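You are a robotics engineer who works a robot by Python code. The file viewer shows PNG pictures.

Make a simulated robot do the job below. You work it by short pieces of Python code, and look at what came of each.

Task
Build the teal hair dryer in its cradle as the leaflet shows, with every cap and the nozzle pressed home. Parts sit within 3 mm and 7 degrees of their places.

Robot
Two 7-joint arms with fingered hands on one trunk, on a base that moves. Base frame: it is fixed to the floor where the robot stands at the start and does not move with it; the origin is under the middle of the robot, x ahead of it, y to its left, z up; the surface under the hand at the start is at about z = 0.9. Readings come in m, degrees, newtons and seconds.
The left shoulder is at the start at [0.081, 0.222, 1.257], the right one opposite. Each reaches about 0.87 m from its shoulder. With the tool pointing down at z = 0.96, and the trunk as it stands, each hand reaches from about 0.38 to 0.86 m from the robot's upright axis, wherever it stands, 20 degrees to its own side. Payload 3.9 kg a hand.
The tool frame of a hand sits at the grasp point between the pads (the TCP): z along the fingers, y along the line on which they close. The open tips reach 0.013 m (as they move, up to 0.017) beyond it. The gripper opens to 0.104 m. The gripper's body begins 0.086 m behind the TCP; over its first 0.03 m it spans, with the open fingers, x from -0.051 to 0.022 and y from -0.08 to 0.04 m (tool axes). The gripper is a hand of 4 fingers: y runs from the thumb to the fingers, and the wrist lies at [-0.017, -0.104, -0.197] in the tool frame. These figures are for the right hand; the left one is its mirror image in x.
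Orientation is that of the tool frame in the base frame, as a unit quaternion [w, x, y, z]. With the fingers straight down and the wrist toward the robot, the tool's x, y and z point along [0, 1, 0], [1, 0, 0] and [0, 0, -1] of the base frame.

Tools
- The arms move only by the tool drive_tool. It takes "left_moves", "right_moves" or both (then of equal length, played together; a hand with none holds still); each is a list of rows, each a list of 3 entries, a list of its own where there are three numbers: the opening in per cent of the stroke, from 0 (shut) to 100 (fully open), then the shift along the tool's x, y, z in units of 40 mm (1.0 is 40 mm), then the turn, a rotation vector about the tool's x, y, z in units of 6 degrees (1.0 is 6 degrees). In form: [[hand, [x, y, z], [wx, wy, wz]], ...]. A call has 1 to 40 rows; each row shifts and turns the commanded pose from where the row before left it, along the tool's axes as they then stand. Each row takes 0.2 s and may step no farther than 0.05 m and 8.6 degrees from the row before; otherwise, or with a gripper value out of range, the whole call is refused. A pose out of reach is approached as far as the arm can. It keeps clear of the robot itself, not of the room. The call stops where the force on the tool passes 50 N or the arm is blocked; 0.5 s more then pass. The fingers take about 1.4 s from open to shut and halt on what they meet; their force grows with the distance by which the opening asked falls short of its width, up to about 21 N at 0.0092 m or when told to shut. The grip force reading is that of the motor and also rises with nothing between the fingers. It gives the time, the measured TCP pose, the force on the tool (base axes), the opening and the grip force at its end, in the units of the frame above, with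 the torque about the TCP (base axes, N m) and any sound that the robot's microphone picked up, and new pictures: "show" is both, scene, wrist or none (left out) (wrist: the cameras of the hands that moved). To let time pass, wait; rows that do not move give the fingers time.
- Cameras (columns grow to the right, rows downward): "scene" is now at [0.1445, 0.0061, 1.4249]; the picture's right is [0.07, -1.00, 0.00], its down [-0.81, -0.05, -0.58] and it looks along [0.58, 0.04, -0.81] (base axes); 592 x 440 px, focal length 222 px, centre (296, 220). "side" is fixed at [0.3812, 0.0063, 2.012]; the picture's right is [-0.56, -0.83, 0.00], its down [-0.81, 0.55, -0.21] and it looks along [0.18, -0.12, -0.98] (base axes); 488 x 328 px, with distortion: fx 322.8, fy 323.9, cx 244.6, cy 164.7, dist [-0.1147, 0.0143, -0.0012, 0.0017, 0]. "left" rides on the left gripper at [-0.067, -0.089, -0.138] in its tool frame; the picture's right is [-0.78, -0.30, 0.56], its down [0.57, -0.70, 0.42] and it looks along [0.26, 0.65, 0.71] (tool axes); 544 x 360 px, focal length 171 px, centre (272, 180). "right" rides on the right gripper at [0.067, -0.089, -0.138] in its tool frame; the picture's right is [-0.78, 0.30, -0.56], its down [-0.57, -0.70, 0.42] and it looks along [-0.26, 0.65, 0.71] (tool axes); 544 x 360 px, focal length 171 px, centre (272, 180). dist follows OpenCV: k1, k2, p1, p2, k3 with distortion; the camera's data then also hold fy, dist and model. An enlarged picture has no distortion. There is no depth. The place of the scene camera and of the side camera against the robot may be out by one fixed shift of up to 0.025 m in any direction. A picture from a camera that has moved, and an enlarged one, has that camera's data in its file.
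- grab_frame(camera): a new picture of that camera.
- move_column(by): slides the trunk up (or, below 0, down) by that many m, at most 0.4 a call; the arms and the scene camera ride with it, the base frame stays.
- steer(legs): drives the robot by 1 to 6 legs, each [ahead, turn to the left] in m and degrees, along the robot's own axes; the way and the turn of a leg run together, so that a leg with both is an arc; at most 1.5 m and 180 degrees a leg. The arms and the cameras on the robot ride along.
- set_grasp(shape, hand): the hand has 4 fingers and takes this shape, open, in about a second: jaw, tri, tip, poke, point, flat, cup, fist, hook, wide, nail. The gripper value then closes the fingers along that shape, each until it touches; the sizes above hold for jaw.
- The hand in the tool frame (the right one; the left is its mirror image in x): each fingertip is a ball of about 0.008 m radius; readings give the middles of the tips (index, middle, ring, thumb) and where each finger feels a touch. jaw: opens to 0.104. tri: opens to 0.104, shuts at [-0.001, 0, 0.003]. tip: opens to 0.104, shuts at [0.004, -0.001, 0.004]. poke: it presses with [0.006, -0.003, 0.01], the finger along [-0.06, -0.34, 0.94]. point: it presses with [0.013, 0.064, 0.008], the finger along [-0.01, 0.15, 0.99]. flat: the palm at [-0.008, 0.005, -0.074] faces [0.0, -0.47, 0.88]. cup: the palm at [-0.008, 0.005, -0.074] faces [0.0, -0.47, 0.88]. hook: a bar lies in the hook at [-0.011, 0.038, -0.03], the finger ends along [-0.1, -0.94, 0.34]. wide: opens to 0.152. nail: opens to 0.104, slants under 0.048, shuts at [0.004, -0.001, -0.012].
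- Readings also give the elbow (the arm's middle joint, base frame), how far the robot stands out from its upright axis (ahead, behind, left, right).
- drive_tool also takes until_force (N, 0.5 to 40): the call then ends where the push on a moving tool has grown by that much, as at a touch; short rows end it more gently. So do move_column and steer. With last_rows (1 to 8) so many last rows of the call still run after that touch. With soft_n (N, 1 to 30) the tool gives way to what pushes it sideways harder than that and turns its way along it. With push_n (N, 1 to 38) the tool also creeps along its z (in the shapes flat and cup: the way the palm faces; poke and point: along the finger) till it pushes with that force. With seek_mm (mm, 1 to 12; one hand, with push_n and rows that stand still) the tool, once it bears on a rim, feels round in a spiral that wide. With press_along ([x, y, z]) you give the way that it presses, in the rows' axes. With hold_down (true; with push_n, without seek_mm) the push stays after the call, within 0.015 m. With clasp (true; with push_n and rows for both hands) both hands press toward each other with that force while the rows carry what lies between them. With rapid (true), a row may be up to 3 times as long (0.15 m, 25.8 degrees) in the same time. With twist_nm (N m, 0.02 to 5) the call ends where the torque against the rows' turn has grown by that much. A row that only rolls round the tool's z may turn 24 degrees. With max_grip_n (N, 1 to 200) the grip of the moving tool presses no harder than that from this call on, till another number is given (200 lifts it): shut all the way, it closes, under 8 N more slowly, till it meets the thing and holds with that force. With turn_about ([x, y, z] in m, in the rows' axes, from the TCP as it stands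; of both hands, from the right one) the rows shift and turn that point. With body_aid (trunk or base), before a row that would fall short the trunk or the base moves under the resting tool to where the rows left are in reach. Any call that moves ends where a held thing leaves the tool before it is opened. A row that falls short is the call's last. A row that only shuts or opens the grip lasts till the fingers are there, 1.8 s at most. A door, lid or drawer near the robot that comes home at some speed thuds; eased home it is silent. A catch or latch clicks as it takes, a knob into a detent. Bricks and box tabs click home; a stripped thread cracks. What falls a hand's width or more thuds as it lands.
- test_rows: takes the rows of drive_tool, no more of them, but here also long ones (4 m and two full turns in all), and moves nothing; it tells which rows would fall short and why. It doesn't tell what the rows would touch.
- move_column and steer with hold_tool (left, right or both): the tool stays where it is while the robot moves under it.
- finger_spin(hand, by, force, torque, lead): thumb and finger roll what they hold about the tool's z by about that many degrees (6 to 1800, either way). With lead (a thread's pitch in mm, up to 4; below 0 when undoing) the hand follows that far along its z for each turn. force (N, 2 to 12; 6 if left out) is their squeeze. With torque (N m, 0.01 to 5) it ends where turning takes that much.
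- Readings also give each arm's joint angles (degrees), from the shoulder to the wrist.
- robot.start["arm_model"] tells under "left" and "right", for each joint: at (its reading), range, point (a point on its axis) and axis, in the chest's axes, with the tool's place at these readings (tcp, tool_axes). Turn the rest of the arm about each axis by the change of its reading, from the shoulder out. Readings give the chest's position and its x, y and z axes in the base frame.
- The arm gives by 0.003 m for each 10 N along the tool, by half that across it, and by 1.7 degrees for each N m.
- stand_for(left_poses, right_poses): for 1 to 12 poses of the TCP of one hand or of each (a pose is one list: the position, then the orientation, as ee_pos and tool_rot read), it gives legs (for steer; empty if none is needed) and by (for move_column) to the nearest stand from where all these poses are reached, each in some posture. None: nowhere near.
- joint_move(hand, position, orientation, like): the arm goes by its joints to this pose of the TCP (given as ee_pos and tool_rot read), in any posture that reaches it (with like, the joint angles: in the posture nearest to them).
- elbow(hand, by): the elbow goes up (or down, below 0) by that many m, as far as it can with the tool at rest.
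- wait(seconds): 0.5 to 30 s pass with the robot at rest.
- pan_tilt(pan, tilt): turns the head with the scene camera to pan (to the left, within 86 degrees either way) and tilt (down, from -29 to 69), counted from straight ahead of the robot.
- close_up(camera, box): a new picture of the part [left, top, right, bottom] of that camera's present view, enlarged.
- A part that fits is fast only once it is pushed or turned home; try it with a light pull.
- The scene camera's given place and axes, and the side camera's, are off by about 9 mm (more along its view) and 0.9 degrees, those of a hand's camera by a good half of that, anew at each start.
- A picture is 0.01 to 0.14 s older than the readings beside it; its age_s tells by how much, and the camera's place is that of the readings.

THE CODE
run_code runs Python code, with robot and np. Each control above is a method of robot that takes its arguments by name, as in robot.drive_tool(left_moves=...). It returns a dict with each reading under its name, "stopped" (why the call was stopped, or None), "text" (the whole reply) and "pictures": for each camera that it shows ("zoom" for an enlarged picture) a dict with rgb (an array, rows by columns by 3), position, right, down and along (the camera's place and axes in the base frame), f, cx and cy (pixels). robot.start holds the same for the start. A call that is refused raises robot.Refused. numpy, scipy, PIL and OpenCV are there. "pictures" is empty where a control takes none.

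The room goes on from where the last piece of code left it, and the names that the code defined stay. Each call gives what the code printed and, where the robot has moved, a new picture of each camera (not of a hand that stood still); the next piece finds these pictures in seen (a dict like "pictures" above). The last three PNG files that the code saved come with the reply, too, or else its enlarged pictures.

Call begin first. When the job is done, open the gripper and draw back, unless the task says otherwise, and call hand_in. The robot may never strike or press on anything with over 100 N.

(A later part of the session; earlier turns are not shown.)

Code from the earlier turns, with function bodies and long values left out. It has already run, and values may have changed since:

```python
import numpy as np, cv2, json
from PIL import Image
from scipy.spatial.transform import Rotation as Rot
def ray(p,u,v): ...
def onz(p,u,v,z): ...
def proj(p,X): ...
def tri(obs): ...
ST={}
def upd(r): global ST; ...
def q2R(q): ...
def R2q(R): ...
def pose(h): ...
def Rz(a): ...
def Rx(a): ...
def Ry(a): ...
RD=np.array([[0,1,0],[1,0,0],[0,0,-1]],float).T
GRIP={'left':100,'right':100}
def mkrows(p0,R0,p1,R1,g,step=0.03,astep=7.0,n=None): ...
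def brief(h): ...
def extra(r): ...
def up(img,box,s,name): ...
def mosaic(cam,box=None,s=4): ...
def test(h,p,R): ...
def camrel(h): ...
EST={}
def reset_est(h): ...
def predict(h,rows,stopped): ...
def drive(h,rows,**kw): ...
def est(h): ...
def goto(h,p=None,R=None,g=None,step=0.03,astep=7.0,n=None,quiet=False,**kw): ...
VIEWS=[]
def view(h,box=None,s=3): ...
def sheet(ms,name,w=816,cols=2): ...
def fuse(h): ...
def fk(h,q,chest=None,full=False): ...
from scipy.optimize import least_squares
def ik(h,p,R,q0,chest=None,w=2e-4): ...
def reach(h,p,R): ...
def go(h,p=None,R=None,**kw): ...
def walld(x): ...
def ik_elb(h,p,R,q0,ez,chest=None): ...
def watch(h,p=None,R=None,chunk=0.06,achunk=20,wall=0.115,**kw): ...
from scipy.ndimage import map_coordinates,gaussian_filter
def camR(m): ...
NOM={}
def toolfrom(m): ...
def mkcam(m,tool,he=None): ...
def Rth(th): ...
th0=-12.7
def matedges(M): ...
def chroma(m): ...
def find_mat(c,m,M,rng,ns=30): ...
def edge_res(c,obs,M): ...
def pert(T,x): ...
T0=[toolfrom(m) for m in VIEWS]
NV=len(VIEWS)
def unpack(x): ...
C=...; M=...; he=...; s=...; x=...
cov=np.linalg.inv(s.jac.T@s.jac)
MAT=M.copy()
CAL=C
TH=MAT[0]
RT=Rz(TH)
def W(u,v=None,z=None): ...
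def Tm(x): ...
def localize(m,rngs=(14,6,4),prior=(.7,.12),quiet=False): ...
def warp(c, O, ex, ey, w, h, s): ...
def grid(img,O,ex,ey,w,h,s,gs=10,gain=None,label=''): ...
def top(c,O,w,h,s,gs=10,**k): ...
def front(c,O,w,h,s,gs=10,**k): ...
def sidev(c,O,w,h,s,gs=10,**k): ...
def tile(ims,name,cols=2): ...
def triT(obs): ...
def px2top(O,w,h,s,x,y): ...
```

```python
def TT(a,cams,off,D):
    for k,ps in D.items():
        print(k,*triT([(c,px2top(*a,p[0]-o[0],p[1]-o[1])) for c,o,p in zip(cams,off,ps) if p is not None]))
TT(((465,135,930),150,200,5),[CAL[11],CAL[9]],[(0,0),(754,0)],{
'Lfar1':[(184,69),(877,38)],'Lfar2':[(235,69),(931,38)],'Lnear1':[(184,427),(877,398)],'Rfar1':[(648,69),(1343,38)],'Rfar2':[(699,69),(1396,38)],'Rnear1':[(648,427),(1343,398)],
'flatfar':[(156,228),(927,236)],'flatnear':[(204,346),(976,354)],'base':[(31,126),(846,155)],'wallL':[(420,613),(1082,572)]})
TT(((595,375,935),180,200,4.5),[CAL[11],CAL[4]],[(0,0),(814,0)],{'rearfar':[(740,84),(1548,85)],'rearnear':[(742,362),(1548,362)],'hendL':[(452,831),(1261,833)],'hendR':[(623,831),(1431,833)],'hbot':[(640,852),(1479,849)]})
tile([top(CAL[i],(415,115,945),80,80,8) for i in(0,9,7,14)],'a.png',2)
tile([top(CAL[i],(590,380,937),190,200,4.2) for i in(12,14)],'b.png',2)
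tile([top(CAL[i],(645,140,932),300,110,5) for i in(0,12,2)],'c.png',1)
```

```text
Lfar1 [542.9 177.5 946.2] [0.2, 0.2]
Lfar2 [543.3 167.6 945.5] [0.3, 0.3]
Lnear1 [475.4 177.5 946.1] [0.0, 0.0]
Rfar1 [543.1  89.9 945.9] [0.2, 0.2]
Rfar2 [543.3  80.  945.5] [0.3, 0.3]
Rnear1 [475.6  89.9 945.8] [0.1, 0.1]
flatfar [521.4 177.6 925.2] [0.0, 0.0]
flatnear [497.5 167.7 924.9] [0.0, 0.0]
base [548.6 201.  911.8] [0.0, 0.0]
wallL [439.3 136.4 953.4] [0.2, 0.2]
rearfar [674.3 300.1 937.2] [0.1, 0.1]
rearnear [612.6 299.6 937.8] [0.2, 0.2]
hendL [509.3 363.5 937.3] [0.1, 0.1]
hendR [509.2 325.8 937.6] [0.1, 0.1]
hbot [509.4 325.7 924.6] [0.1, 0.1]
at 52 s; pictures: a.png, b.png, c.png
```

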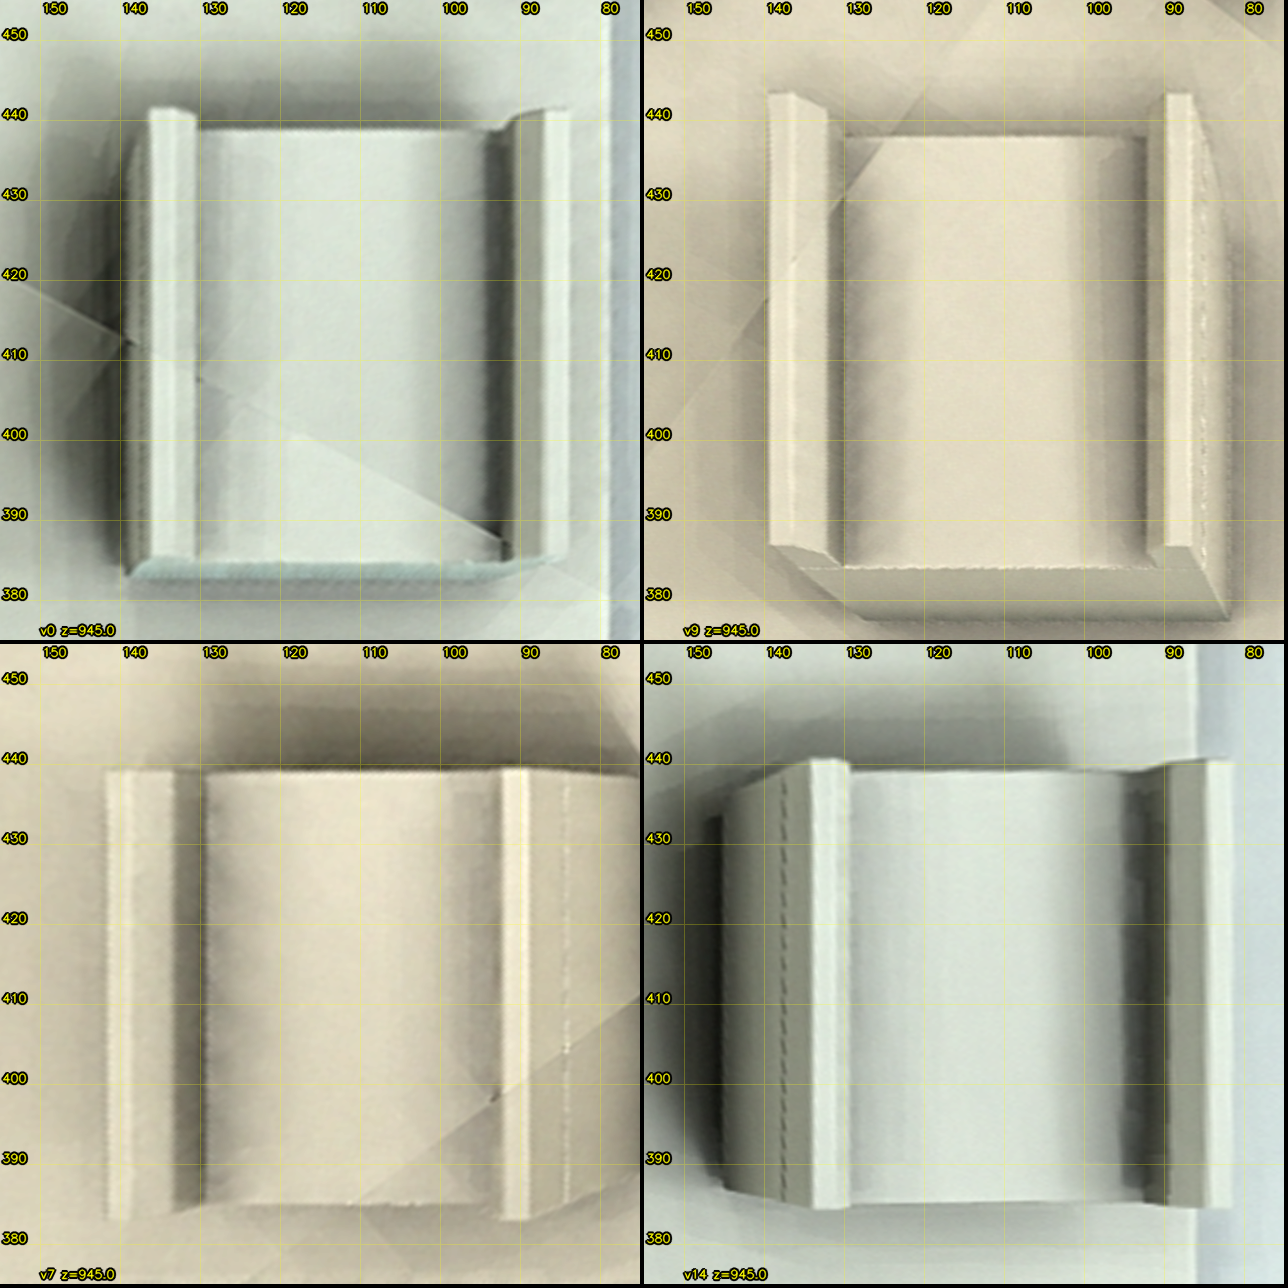

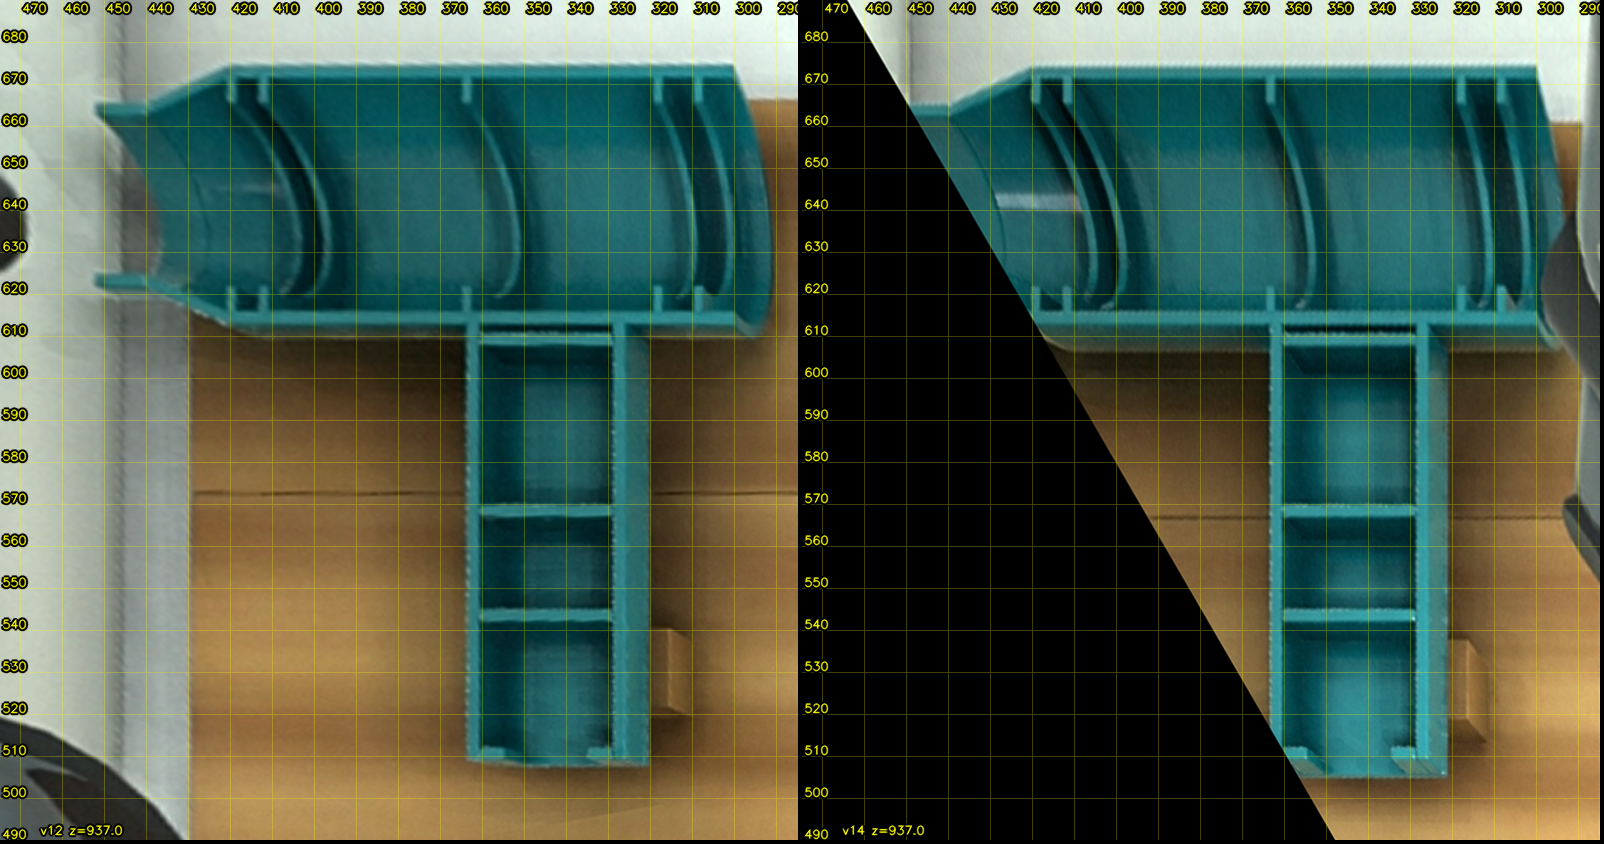

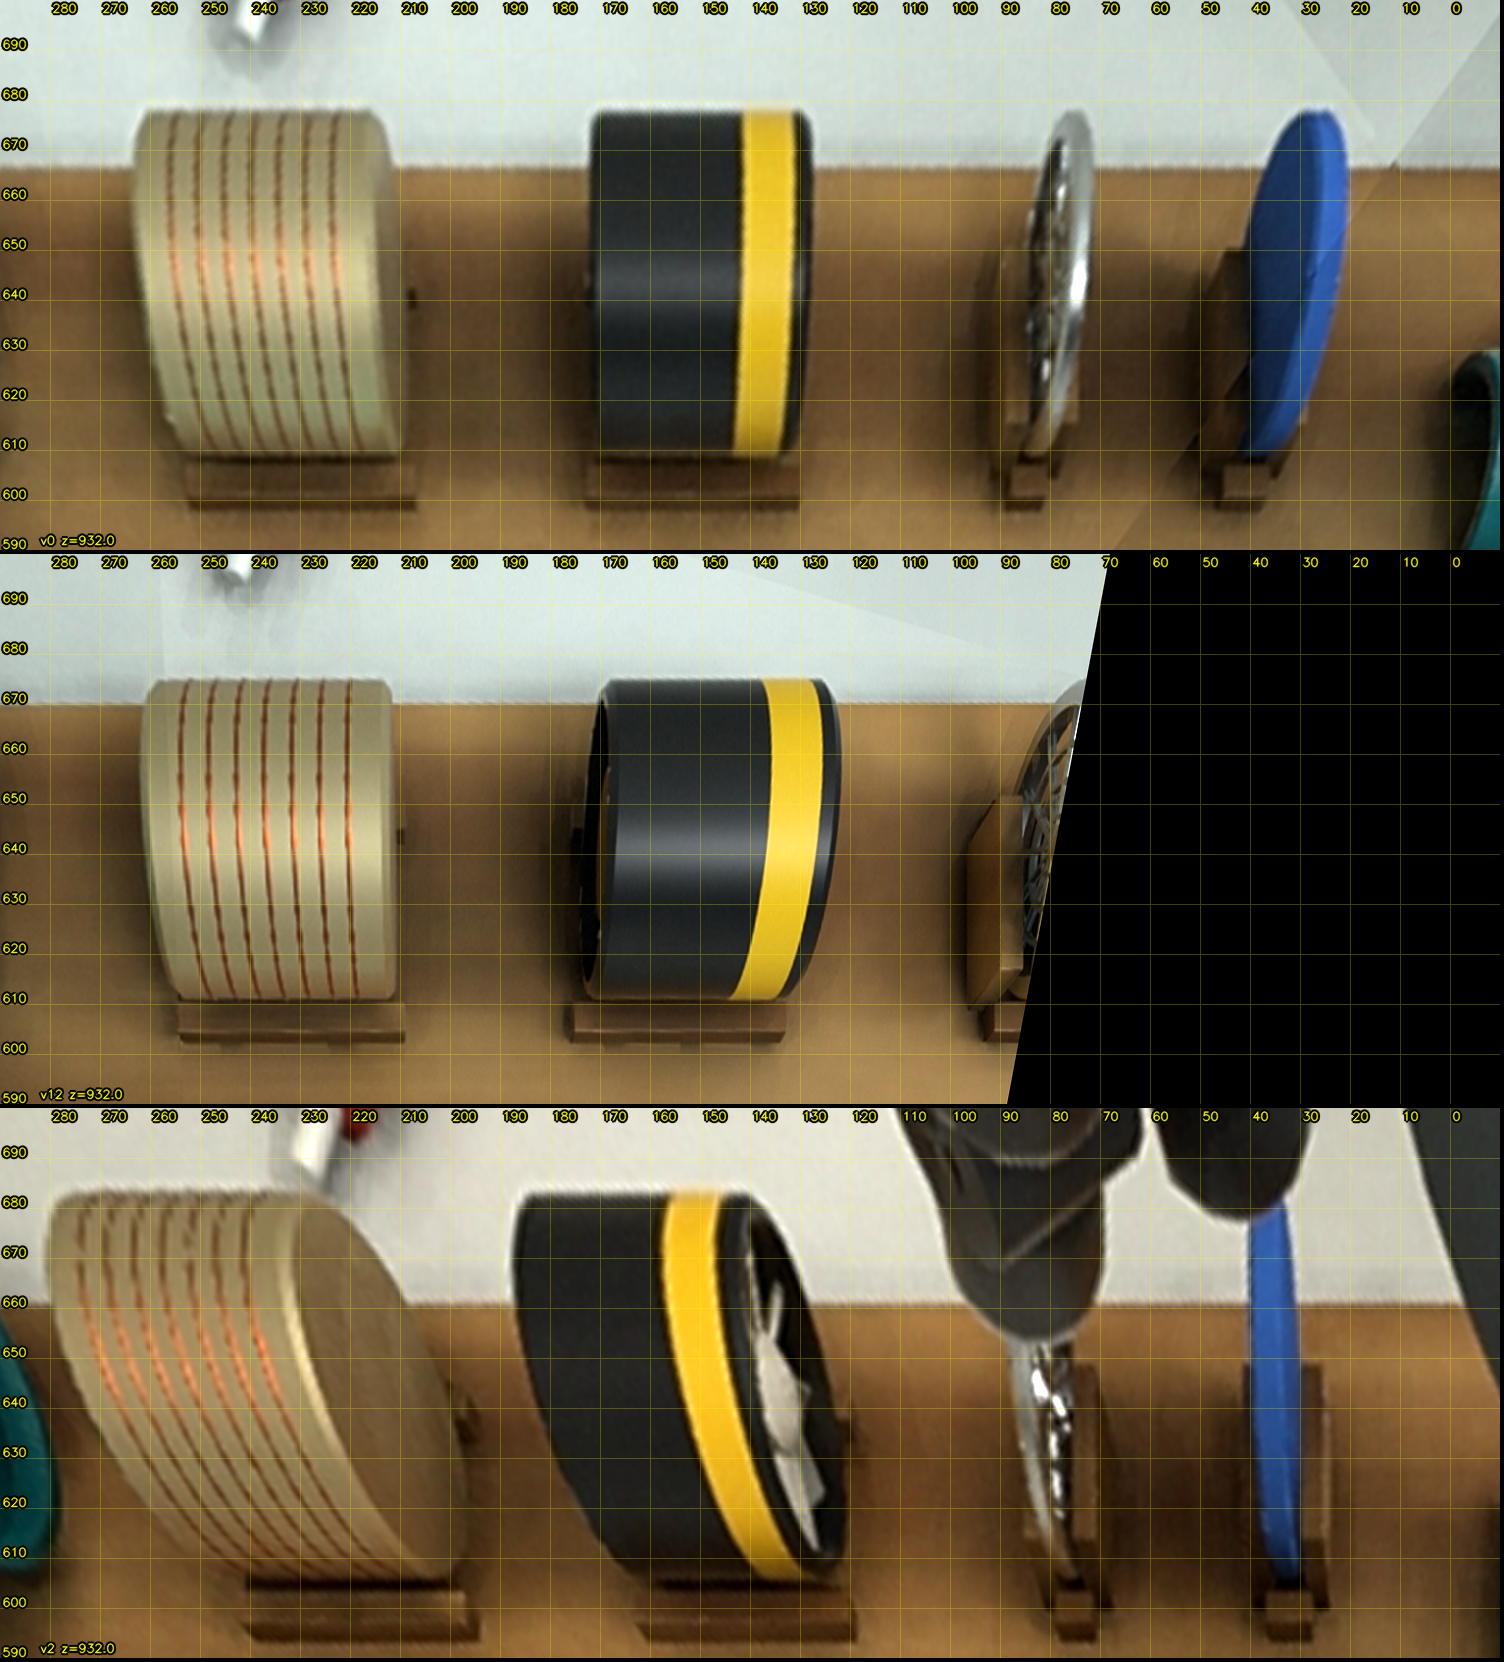

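```python
def walld(x): return (475-Tm(x)[...,1])/1000
TT(((415,115,945),80,80,8),[CAL[0],CAL[9],CAL[7],CAL[14]],[(0,0),(644,0),(0,644),(644,644)],{
'Lout':[(149,108),(768,93),(107,771),(811,759)],'Rout':[(568,108),(1192,93),(528,768),(1232,759)],'Rin':[(543,108),(1166,93),(502,768),(1207,759)],
'floorL':[None,(843,137),(207,771),None],'floorR':[(502,129),None,None,(1144,771)],'LoutN':[(149,556),(770,545),(107,1219),(811,1208)]})
tile([top(CAL[i],(420,-65,922),150,120,5.3) for i in(7,8,3,0)],'a.png',2)
tile([top(CAL[i],(425,355,922),150,130,5.3) for i in(11,10,12,4)],'b.png',2)
tile([top(CAL[i],(570,-90,920),200,190,4) for i in(8,13,0,6)],'c.png',2)
```

```text
Lout [439.3 136.7 953.3] [0.4, 0.0, 0.5, 0.3]
Rout [439.4  85.6 953.2] [0.3, 0.2, 0.2, 0.2]
Rin [439.4  88.7 953.3] [0.3, 0.1, 0.2, 0.2]
floorL [439.3 131.  941.9] [0.1, 0.1]
floorR [439.2  92.  943.7] [0.1, 0.1]
LoutN [384.8 136.7 953. ] [0.3, 0.2, 0.3, 0.3]
at 52 s; pictures: a.png, b.png, c.png
```

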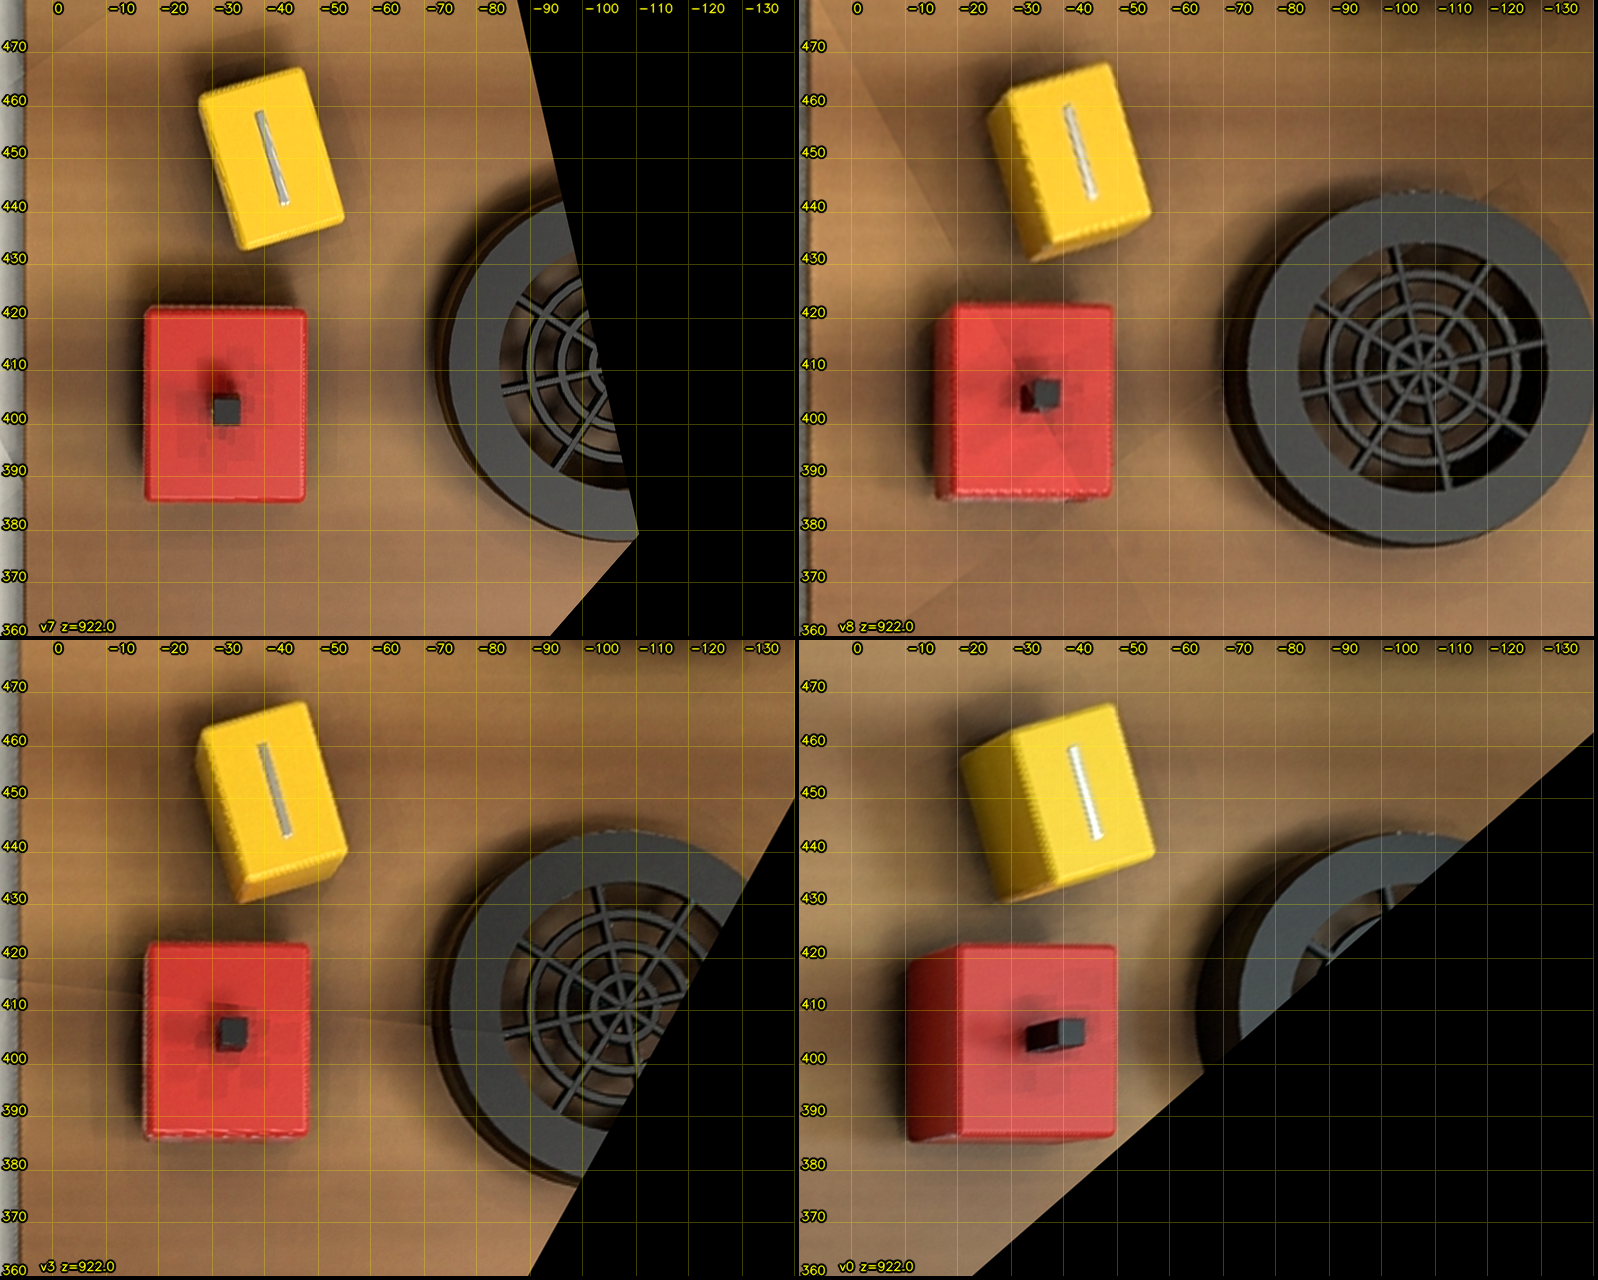

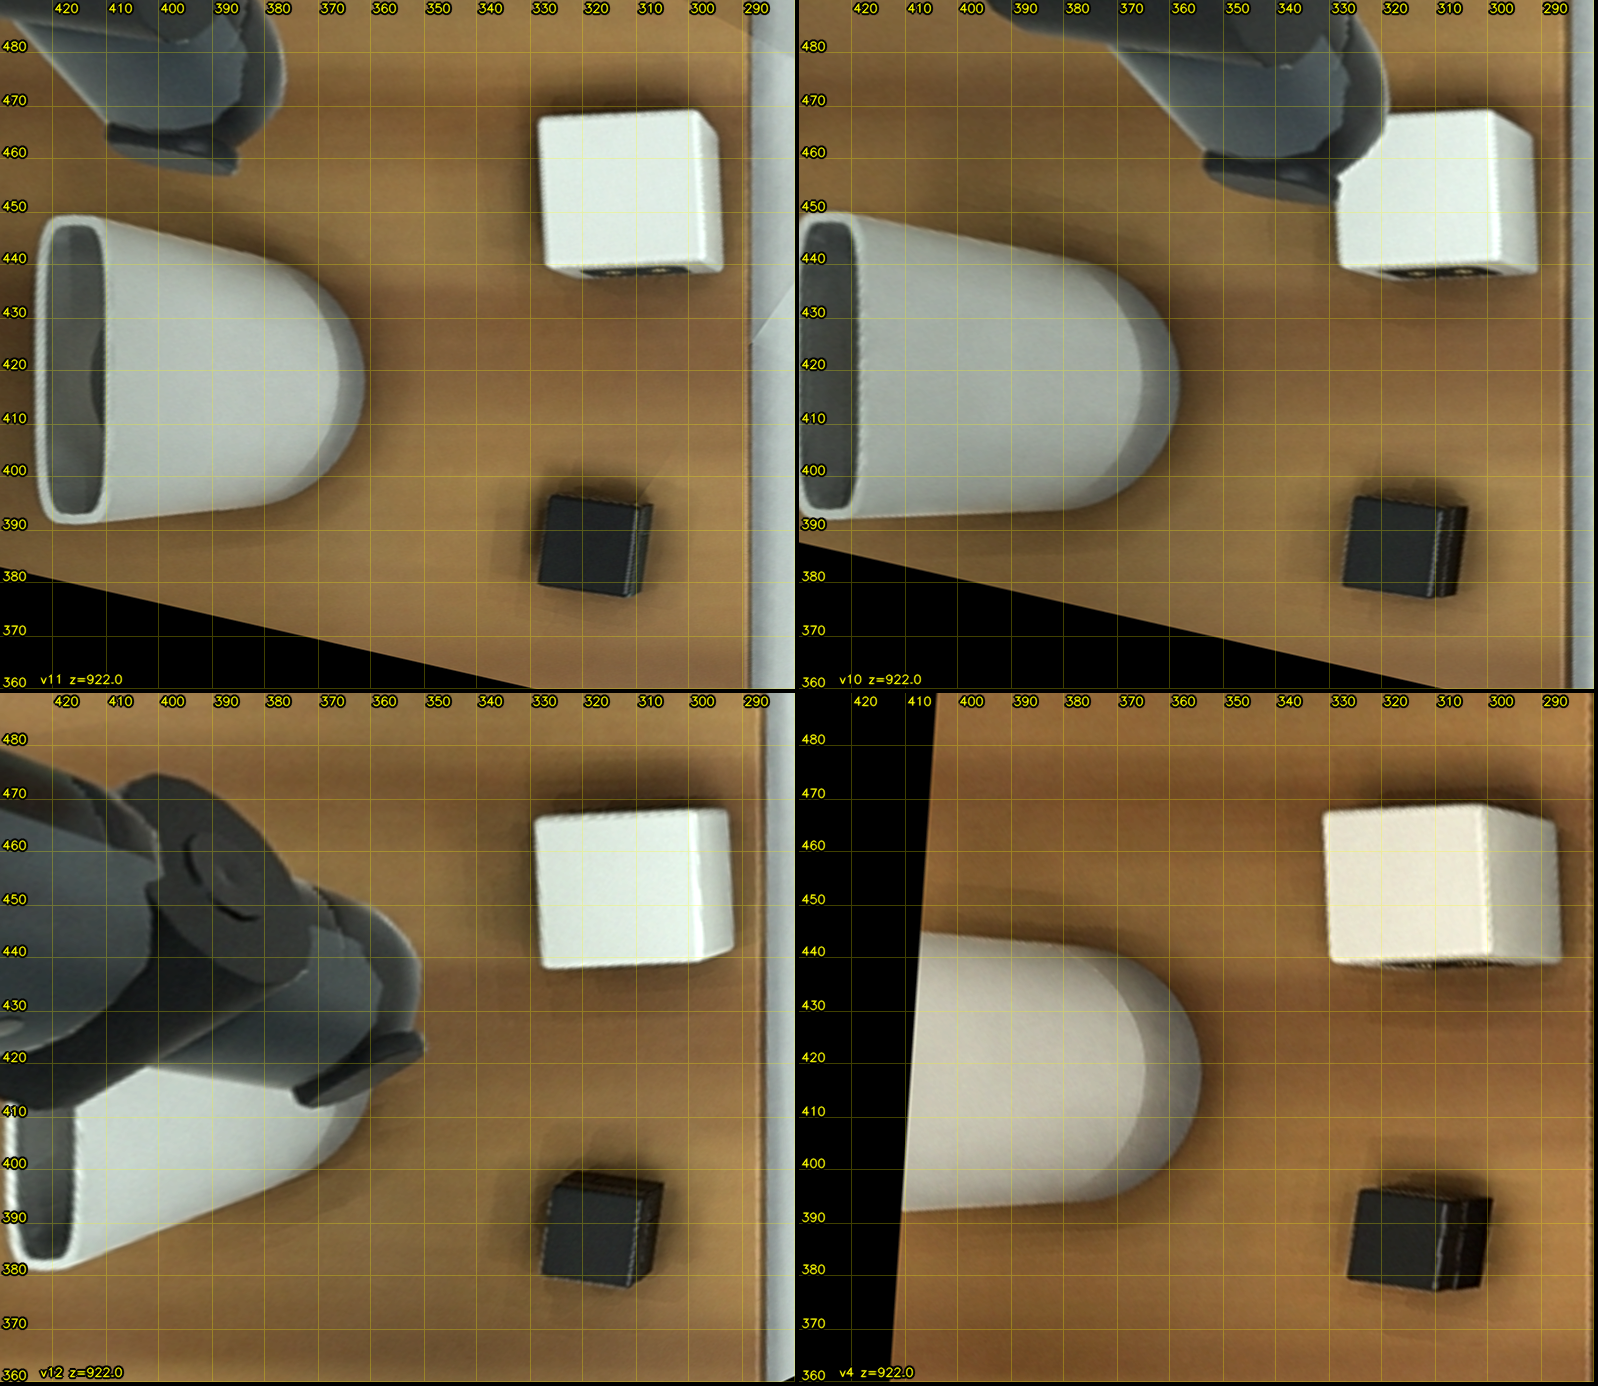

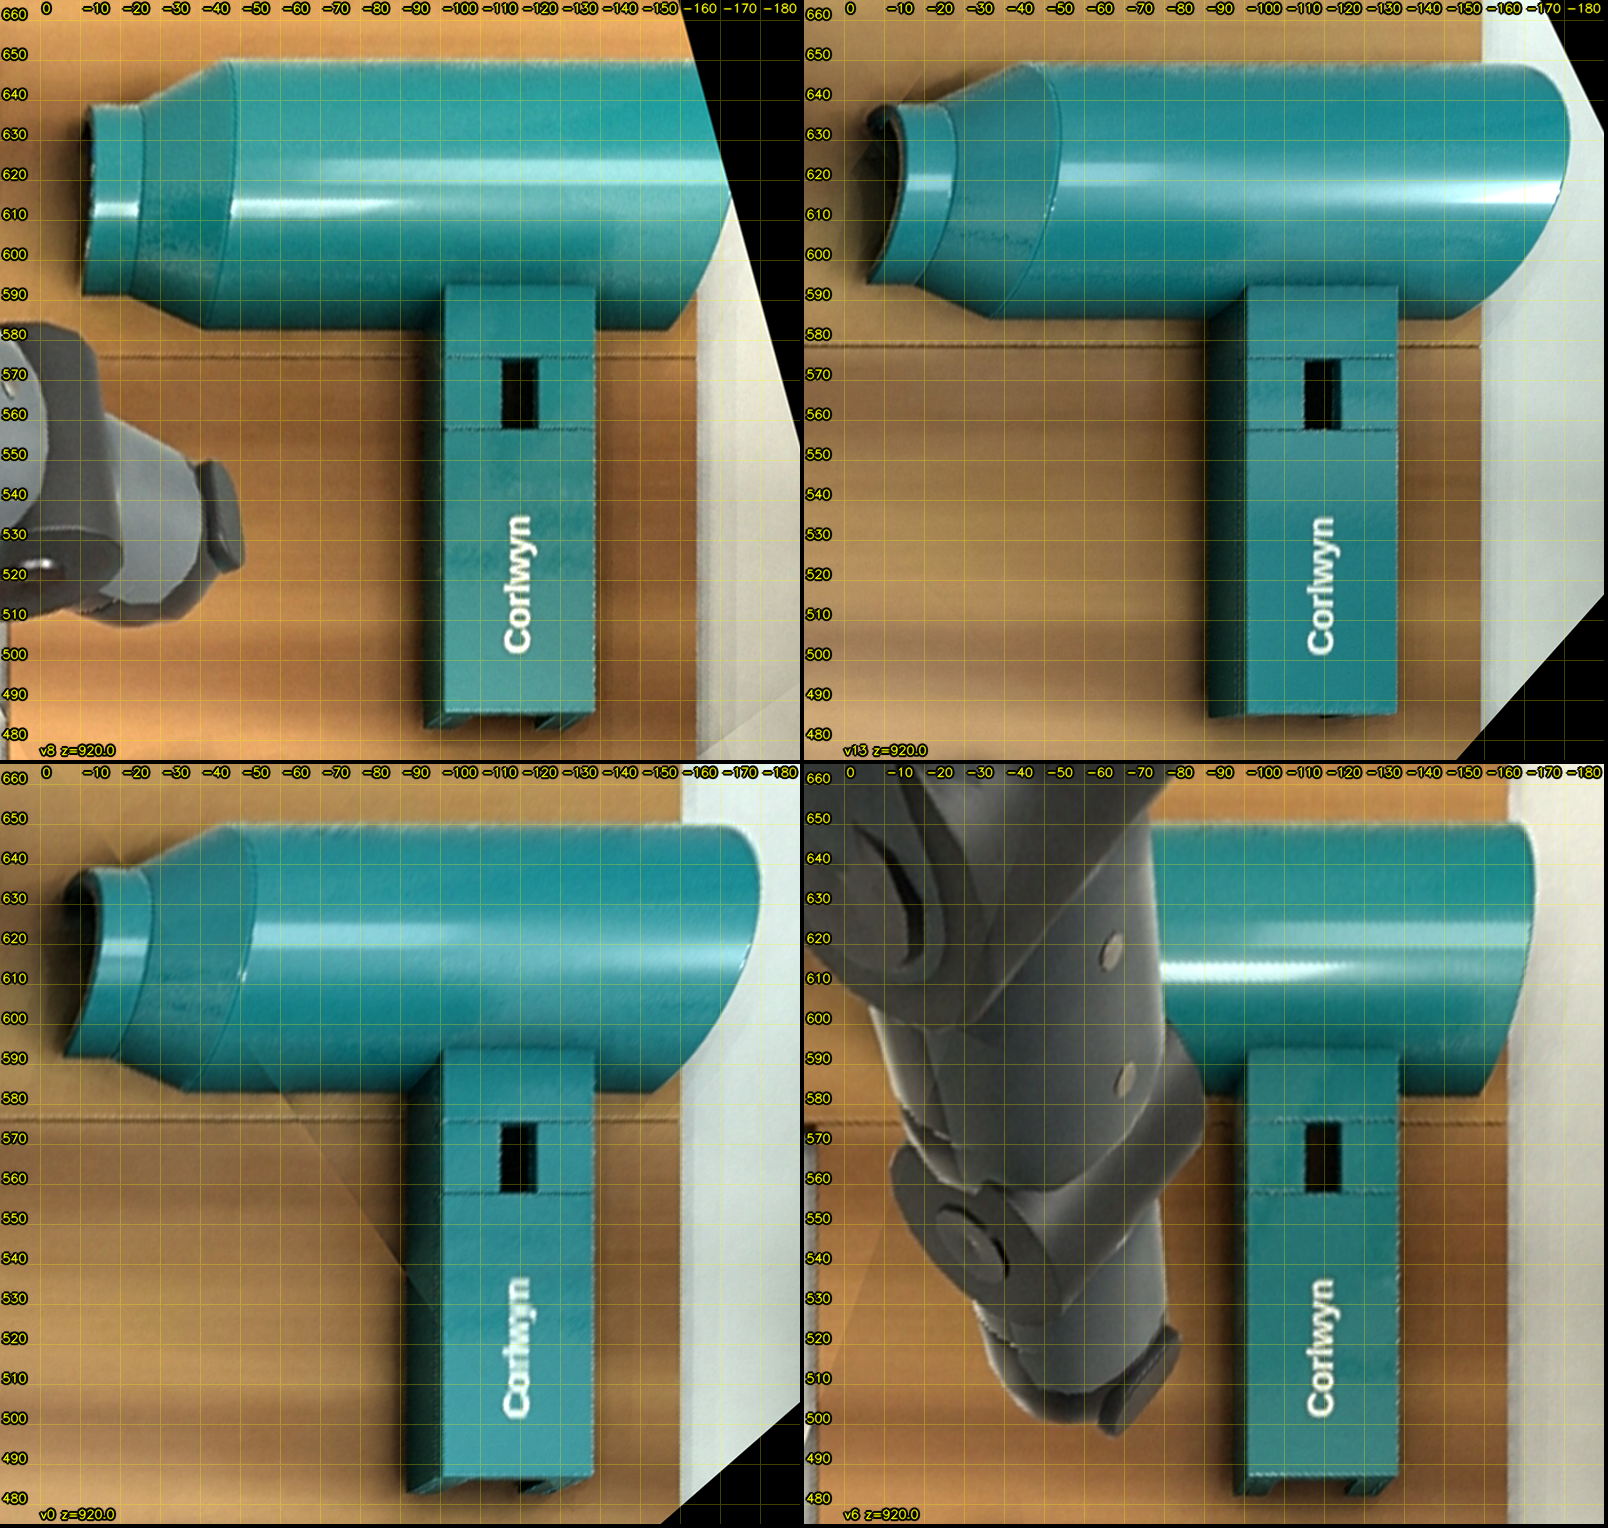

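```python
def TR(yaw=0,roll=0,pitch=0):
    # orientation in table frame: first yaw about z, then roll about u, pitch about v (fixed table axes)
    return RT@Ry(pitch)@Rx(roll)@Rz(yaw)@RD
def shape(h,s):
    r=robot.set_grasp(shape=s,hand=h);upd(r);GRIP[h]=100;return r
def grip(h,g,**kw):
    r=drive(h,[[float(g),[0,0,0],[0,0,0]]],**kw);return r
def tips(h): return np.array(ST[h+'_fingertips'])*1000
watch('left',W(500,180,1080),TR(0),wall=0.115)
robot.pan_tilt(pan=15,tilt=50)
ims=[]
for s in('tri','tip','nail'):
    shape('left',s)
    for g in(100,60,30,8,0):
        grip('left',g);print(s,g,ST['left_width'],tips('left').tolist())
        if g in(60,8):
            c=robot.grab_frame(camera='scene')['pictures']['scene'];uv=proj(c,est('left')[0]+[0,0,0.04])[0]
            ims.append(robot.close_up(camera='scene',box=[uv[0]-70,uv[1]-52,uv[0]+70,uv[1]+52])['pictures']['zoom']['rgb'])
tile(ims,'a.png',2)
```

```text
left at [0.5273 0.0657 1.0802] err mm [-0.3 -0.3  0.9] deg [-0.2  0.1 -0.1] F [0.5, 0.0, 0.7] w 0.1033 gf 0.0 stop None
   q [32.0, 39.1, -19.3, 117.2, 31.0, -96.3, 39.9] elbow [0.2272, 0.3148, 1.0782] wall 0.118 chest z 1.2535
tri 100 0.1033 [[-11.9, 59.1, 3.5], [10.9, 60.199999999999996, 4.5], [29.7, -7.0, -54.300000000000004], [0.0, -60.5, 1.7]]
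tri 60 0.0625 [[-10.1, 38.6, 3.7], [10.8, 39.199999999999996, 3.6], [29.6, -7.2, -54.699999999999996], [0.2, -37.5, 2.5]]
tri 30 0.0308 [[-9.6, 22.700000000000003, 4.4], [10.7, 23.0, 4.0], [29.7, -6.4, -54.300000000000004], [0.3, -23.7, 2.3]]
tri 8 0.0076 [[-8.4, 10.4, 3.0], [11.0, 10.7, 3.7], [30.3, -7.0, -55.0], [-1.1, -6.2, 0.4]]
tri 0 0.0 [[-7.0, 5.0, 4.3], [11.1, 3.1, 1.9], [29.4, -7.1000000000000005, -55.599999999999994], [0.5, -2.6, 2.4]]
tip 100 0.0938 [[-11.9, 53.6, 4.4], [11.5, -3.9, -45.8], [30.0, -6.8, -53.900000000000006], [0.0, -59.7, 1.4]]
tip 60 0.0627 [[-9.9, 36.8, 3.7], [11.5, -3.9, -45.8], [30.0, -6.8, -53.900000000000006], [0.6, -39.4, 2.8]]
tip 30 0.0315 [[-9.5, 22.4, 3.6], [11.5, -3.9, -45.8], [30.0, -6.8, -53.900000000000006], [-0.2, -24.2, 2.6]]
tip 8 0.0092 [[-6.1000000000000005, 5.3, 1.6], [10.8, -3.0, -48.7], [29.8, -7.5, -57.1], [0.2, -5.8, 0.0]]
tip 0 0.0002 [[-7.6, 4.1000000000000005, 4.5], [11.5, -3.3, -47.1], [30.4, -6.3, -54.5], [1.0, -4.5, 2.9]]
nail 100 0.0966 [[-12.200000000000001, 57.6, 3.4], [11.0, -4.8, -45.400000000000006], [29.7, -7.5, -54.300000000000004], [-0.2, -60.1, 0.9]]
nail 60 0.066 [[-10.3, 33.6, 0.4], [10.6, -5.0, -49.6], [29.8, -6.8999999999999995, -56.800000000000004], [0.2, -34.4, -2.6]]
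nail 30 0.0308 [[-8.8, 21.2, -11.6], [10.7, -4.2, -46.199999999999996], [30.099999999999998, -6.8, -54.199999999999996], [-0.1, -23.7, -12.9]]
nail 8 0.0086 [[-7.7, 10.7, -11.9], [10.6, -2.9, -46.6], [30.099999999999998, -6.8, -54.199999999999996], [-0.4, -12.4, -12.8]]
nail 0 0.0 [[-7.3, 2.4, -12.9], [11.4, -3.1, -47.7], [29.9, -6.8, -55.4], [-0.3, -6.6, -13.4]]
at 75 s; pictures: scene, left, side, a.png
```

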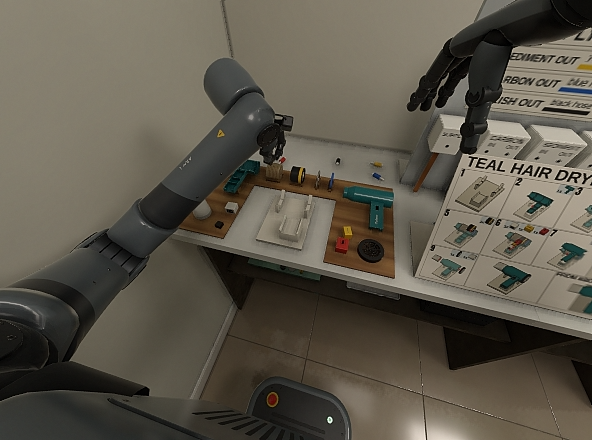

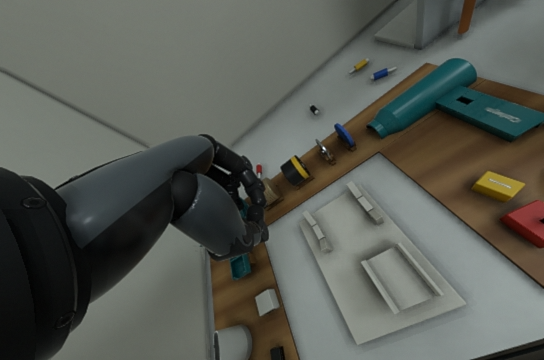

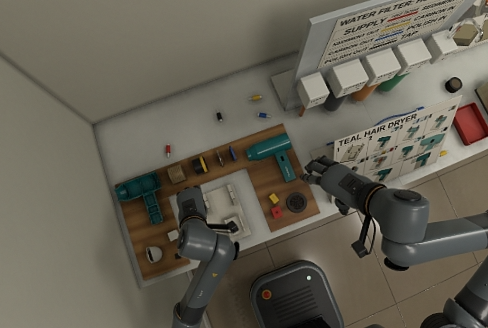

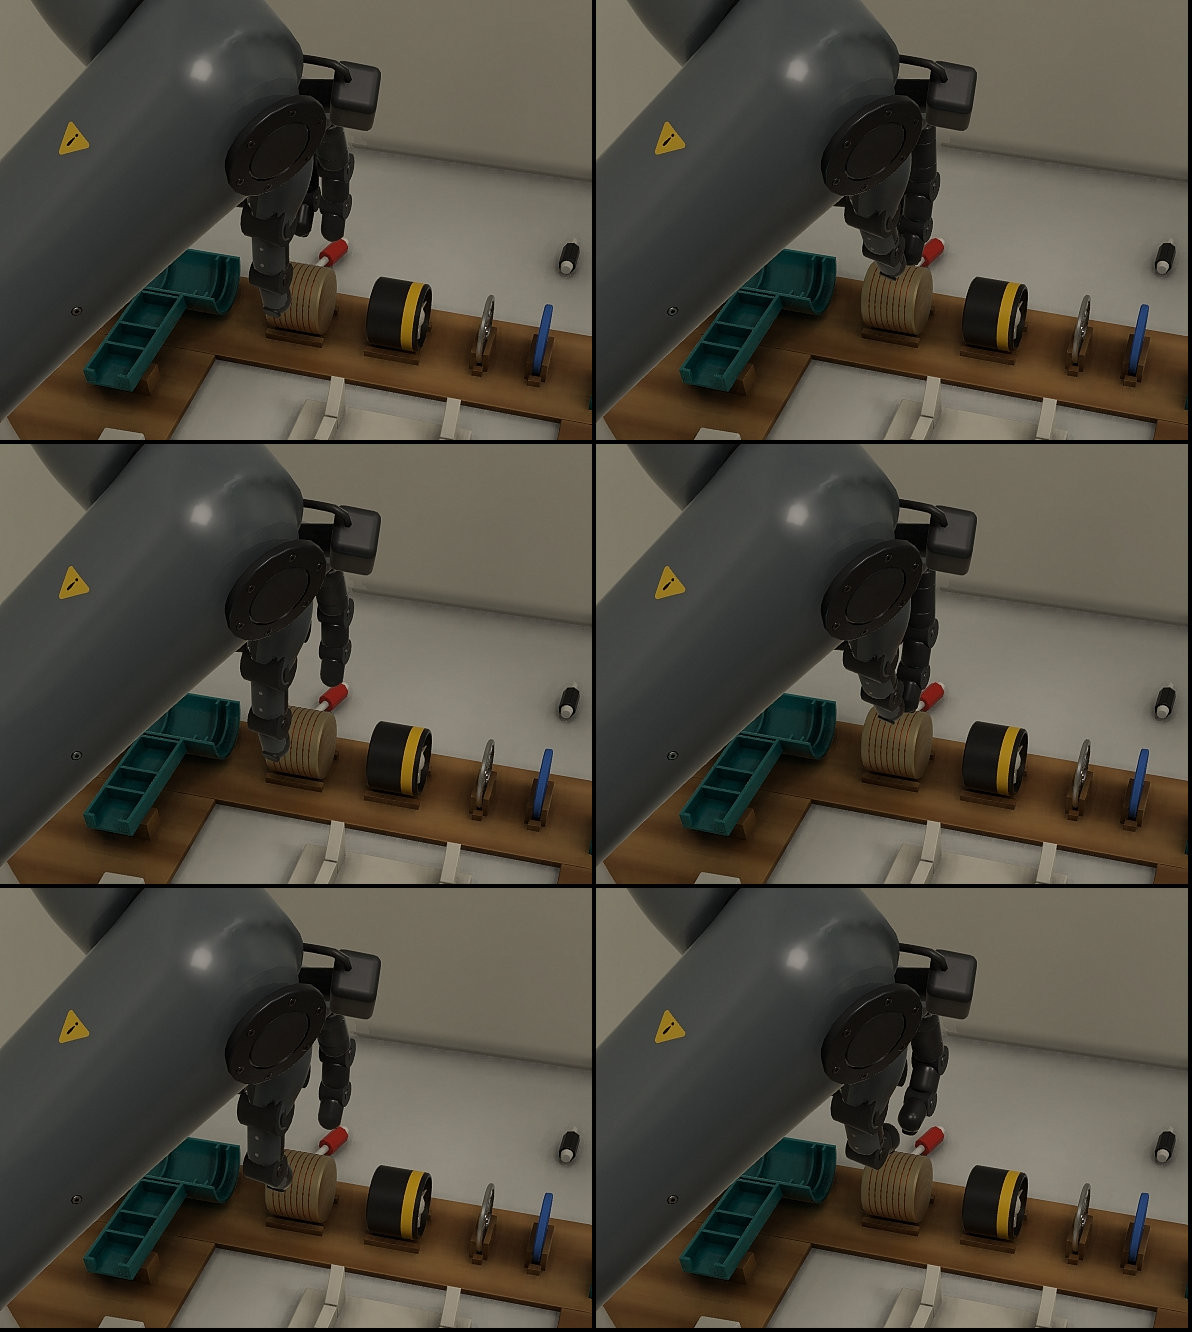

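```python
def elb(h,by):
    r=robot.elbow(hand=h,by=by);upd(r);EST[h]['v']+=0.3;fuse(h)
    print('elbow',Tm(ST[h+'_elbow']).round(0),'wall',walld(ST['left_elbow']).round(3),ST[h+'_joint angles'],r['stopped']);extra(r)
def goto(h,p=None,R=None,g=None,step=0.03,astep=7.0,n=None,quiet=False,**kw):
    p0,R0=est(h)
    p=p0 if p is None else np.array(p,float); R=R0 if R is None else R
    g=GRIP[h] if g is None else g
    rows=mkrows(p0,R0,p,R,g,step,astep,n)
    for i in range(0,len(rows),40):
        r=drive(h,rows[i:i+40],**kw)
        if r['stopped']: break
    p1,R1=pose(h)
    if not quiet:
        print(f"{h} at {Tm(est(h)[0]).round(1)} err {Tm(p1-p).round(1)} deg {(RT.T@np.degrees(Rot.from_matrix(R1@R.T).as_rotvec())).round(1)} F {(RT.T@ST[h+'_contact_force']).round(1)} w {ST[h+'_width']} gf {ST[h+'_finger_force']} stop {r['stopped']}")
        extra(r)
    return r
def watch(h,p=None,R=None,chunk=0.06,achunk=20,wall=0.125,**kw):
    p0,R0=est(h);p=p0 if p is None else np.array(p,float);R=R0 if R is None else R
    if not reach(h,p,R): raise RuntimeError('out of reach')
    rv=Rot.from_matrix(R0.T@R).as_rotvec()
    n=max(1,int(np.ceil(np.linalg.norm(p-p0)/chunk)),int(np.ceil(np.degrees(np.linalg.norm(rv))/achunk)))
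    for i in range(1,n+1):
        if h=='left' and walld(ST['left_elbow'])<wall:
            elb('left',-0.025)
            if walld(ST['left_elbow'])<0.115: raise RuntimeError('elbow near wall')
        r=goto(h,p0+(p-p0)*i/n,R0@Rot.from_rotvec(rv*i/n).as_matrix(),quiet=(i<n),**kw)
        if r['stopped']: brief(h);extra(r);raise RuntimeError('stopped')
    print('   q',ST[h+'_joint angles'],'elbow',Tm(ST[h+'_elbow']).round(0),'wall',walld(ST['left_elbow']).round(3),'chest z',ST['chest position'][2],'out',ST['stands out'])
    return r
shape('left','tri');grip('left',78)
watch('left',W(620,260,1020),TR(0),chunk=0.04)
watch('left',W(643.4,379,1000),TR(0),chunk=0.03)
print(tips('left'))
```

```text
elbow [ 156.  322. 1052.] wall 0.153 [31.0, 30.4, -14.8, 116.0, 24.4, -100.2, 33.2] None
left at [ 619.7  260.  1019.8] err [-1.5 -0.1 -0.8] deg [ 0.1 -0.1 -0.1] F [1.  0.2 1.3] w 0.0812 gf 0.1 stop None
   q [40.2, 32.2, -14.3, 82.7, 28.6, -78.5, 20.3] elbow [ 190.  321. 1090.] wall 0.154 chest z 1.2505 out [0.79, 0.241, 0.42, 0.509]
left at [642.9 379.1 999.9] err [-2.8  0.4 -0.8] deg [-0.1 -0.2 -0.1] F [0.1 1.  0. ] w 0.0812 gf 0.0 stop None
   q [44.0, 38.1, -9.7, 64.5, 37.6, -69.3, 4.9] elbow [ 198.  343. 1119.] wall 0.132 chest z 1.2512 out [0.812, 0.241, 0.458, 0.509]
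[[-10.8  48.1   3.7]
 [ 11.1  47.5   3.4]
 [ 29.8  -7.  -53.9]
 [  0.3 -50.4   3.4]]
at 86 s; pictures: scene, left, side
```

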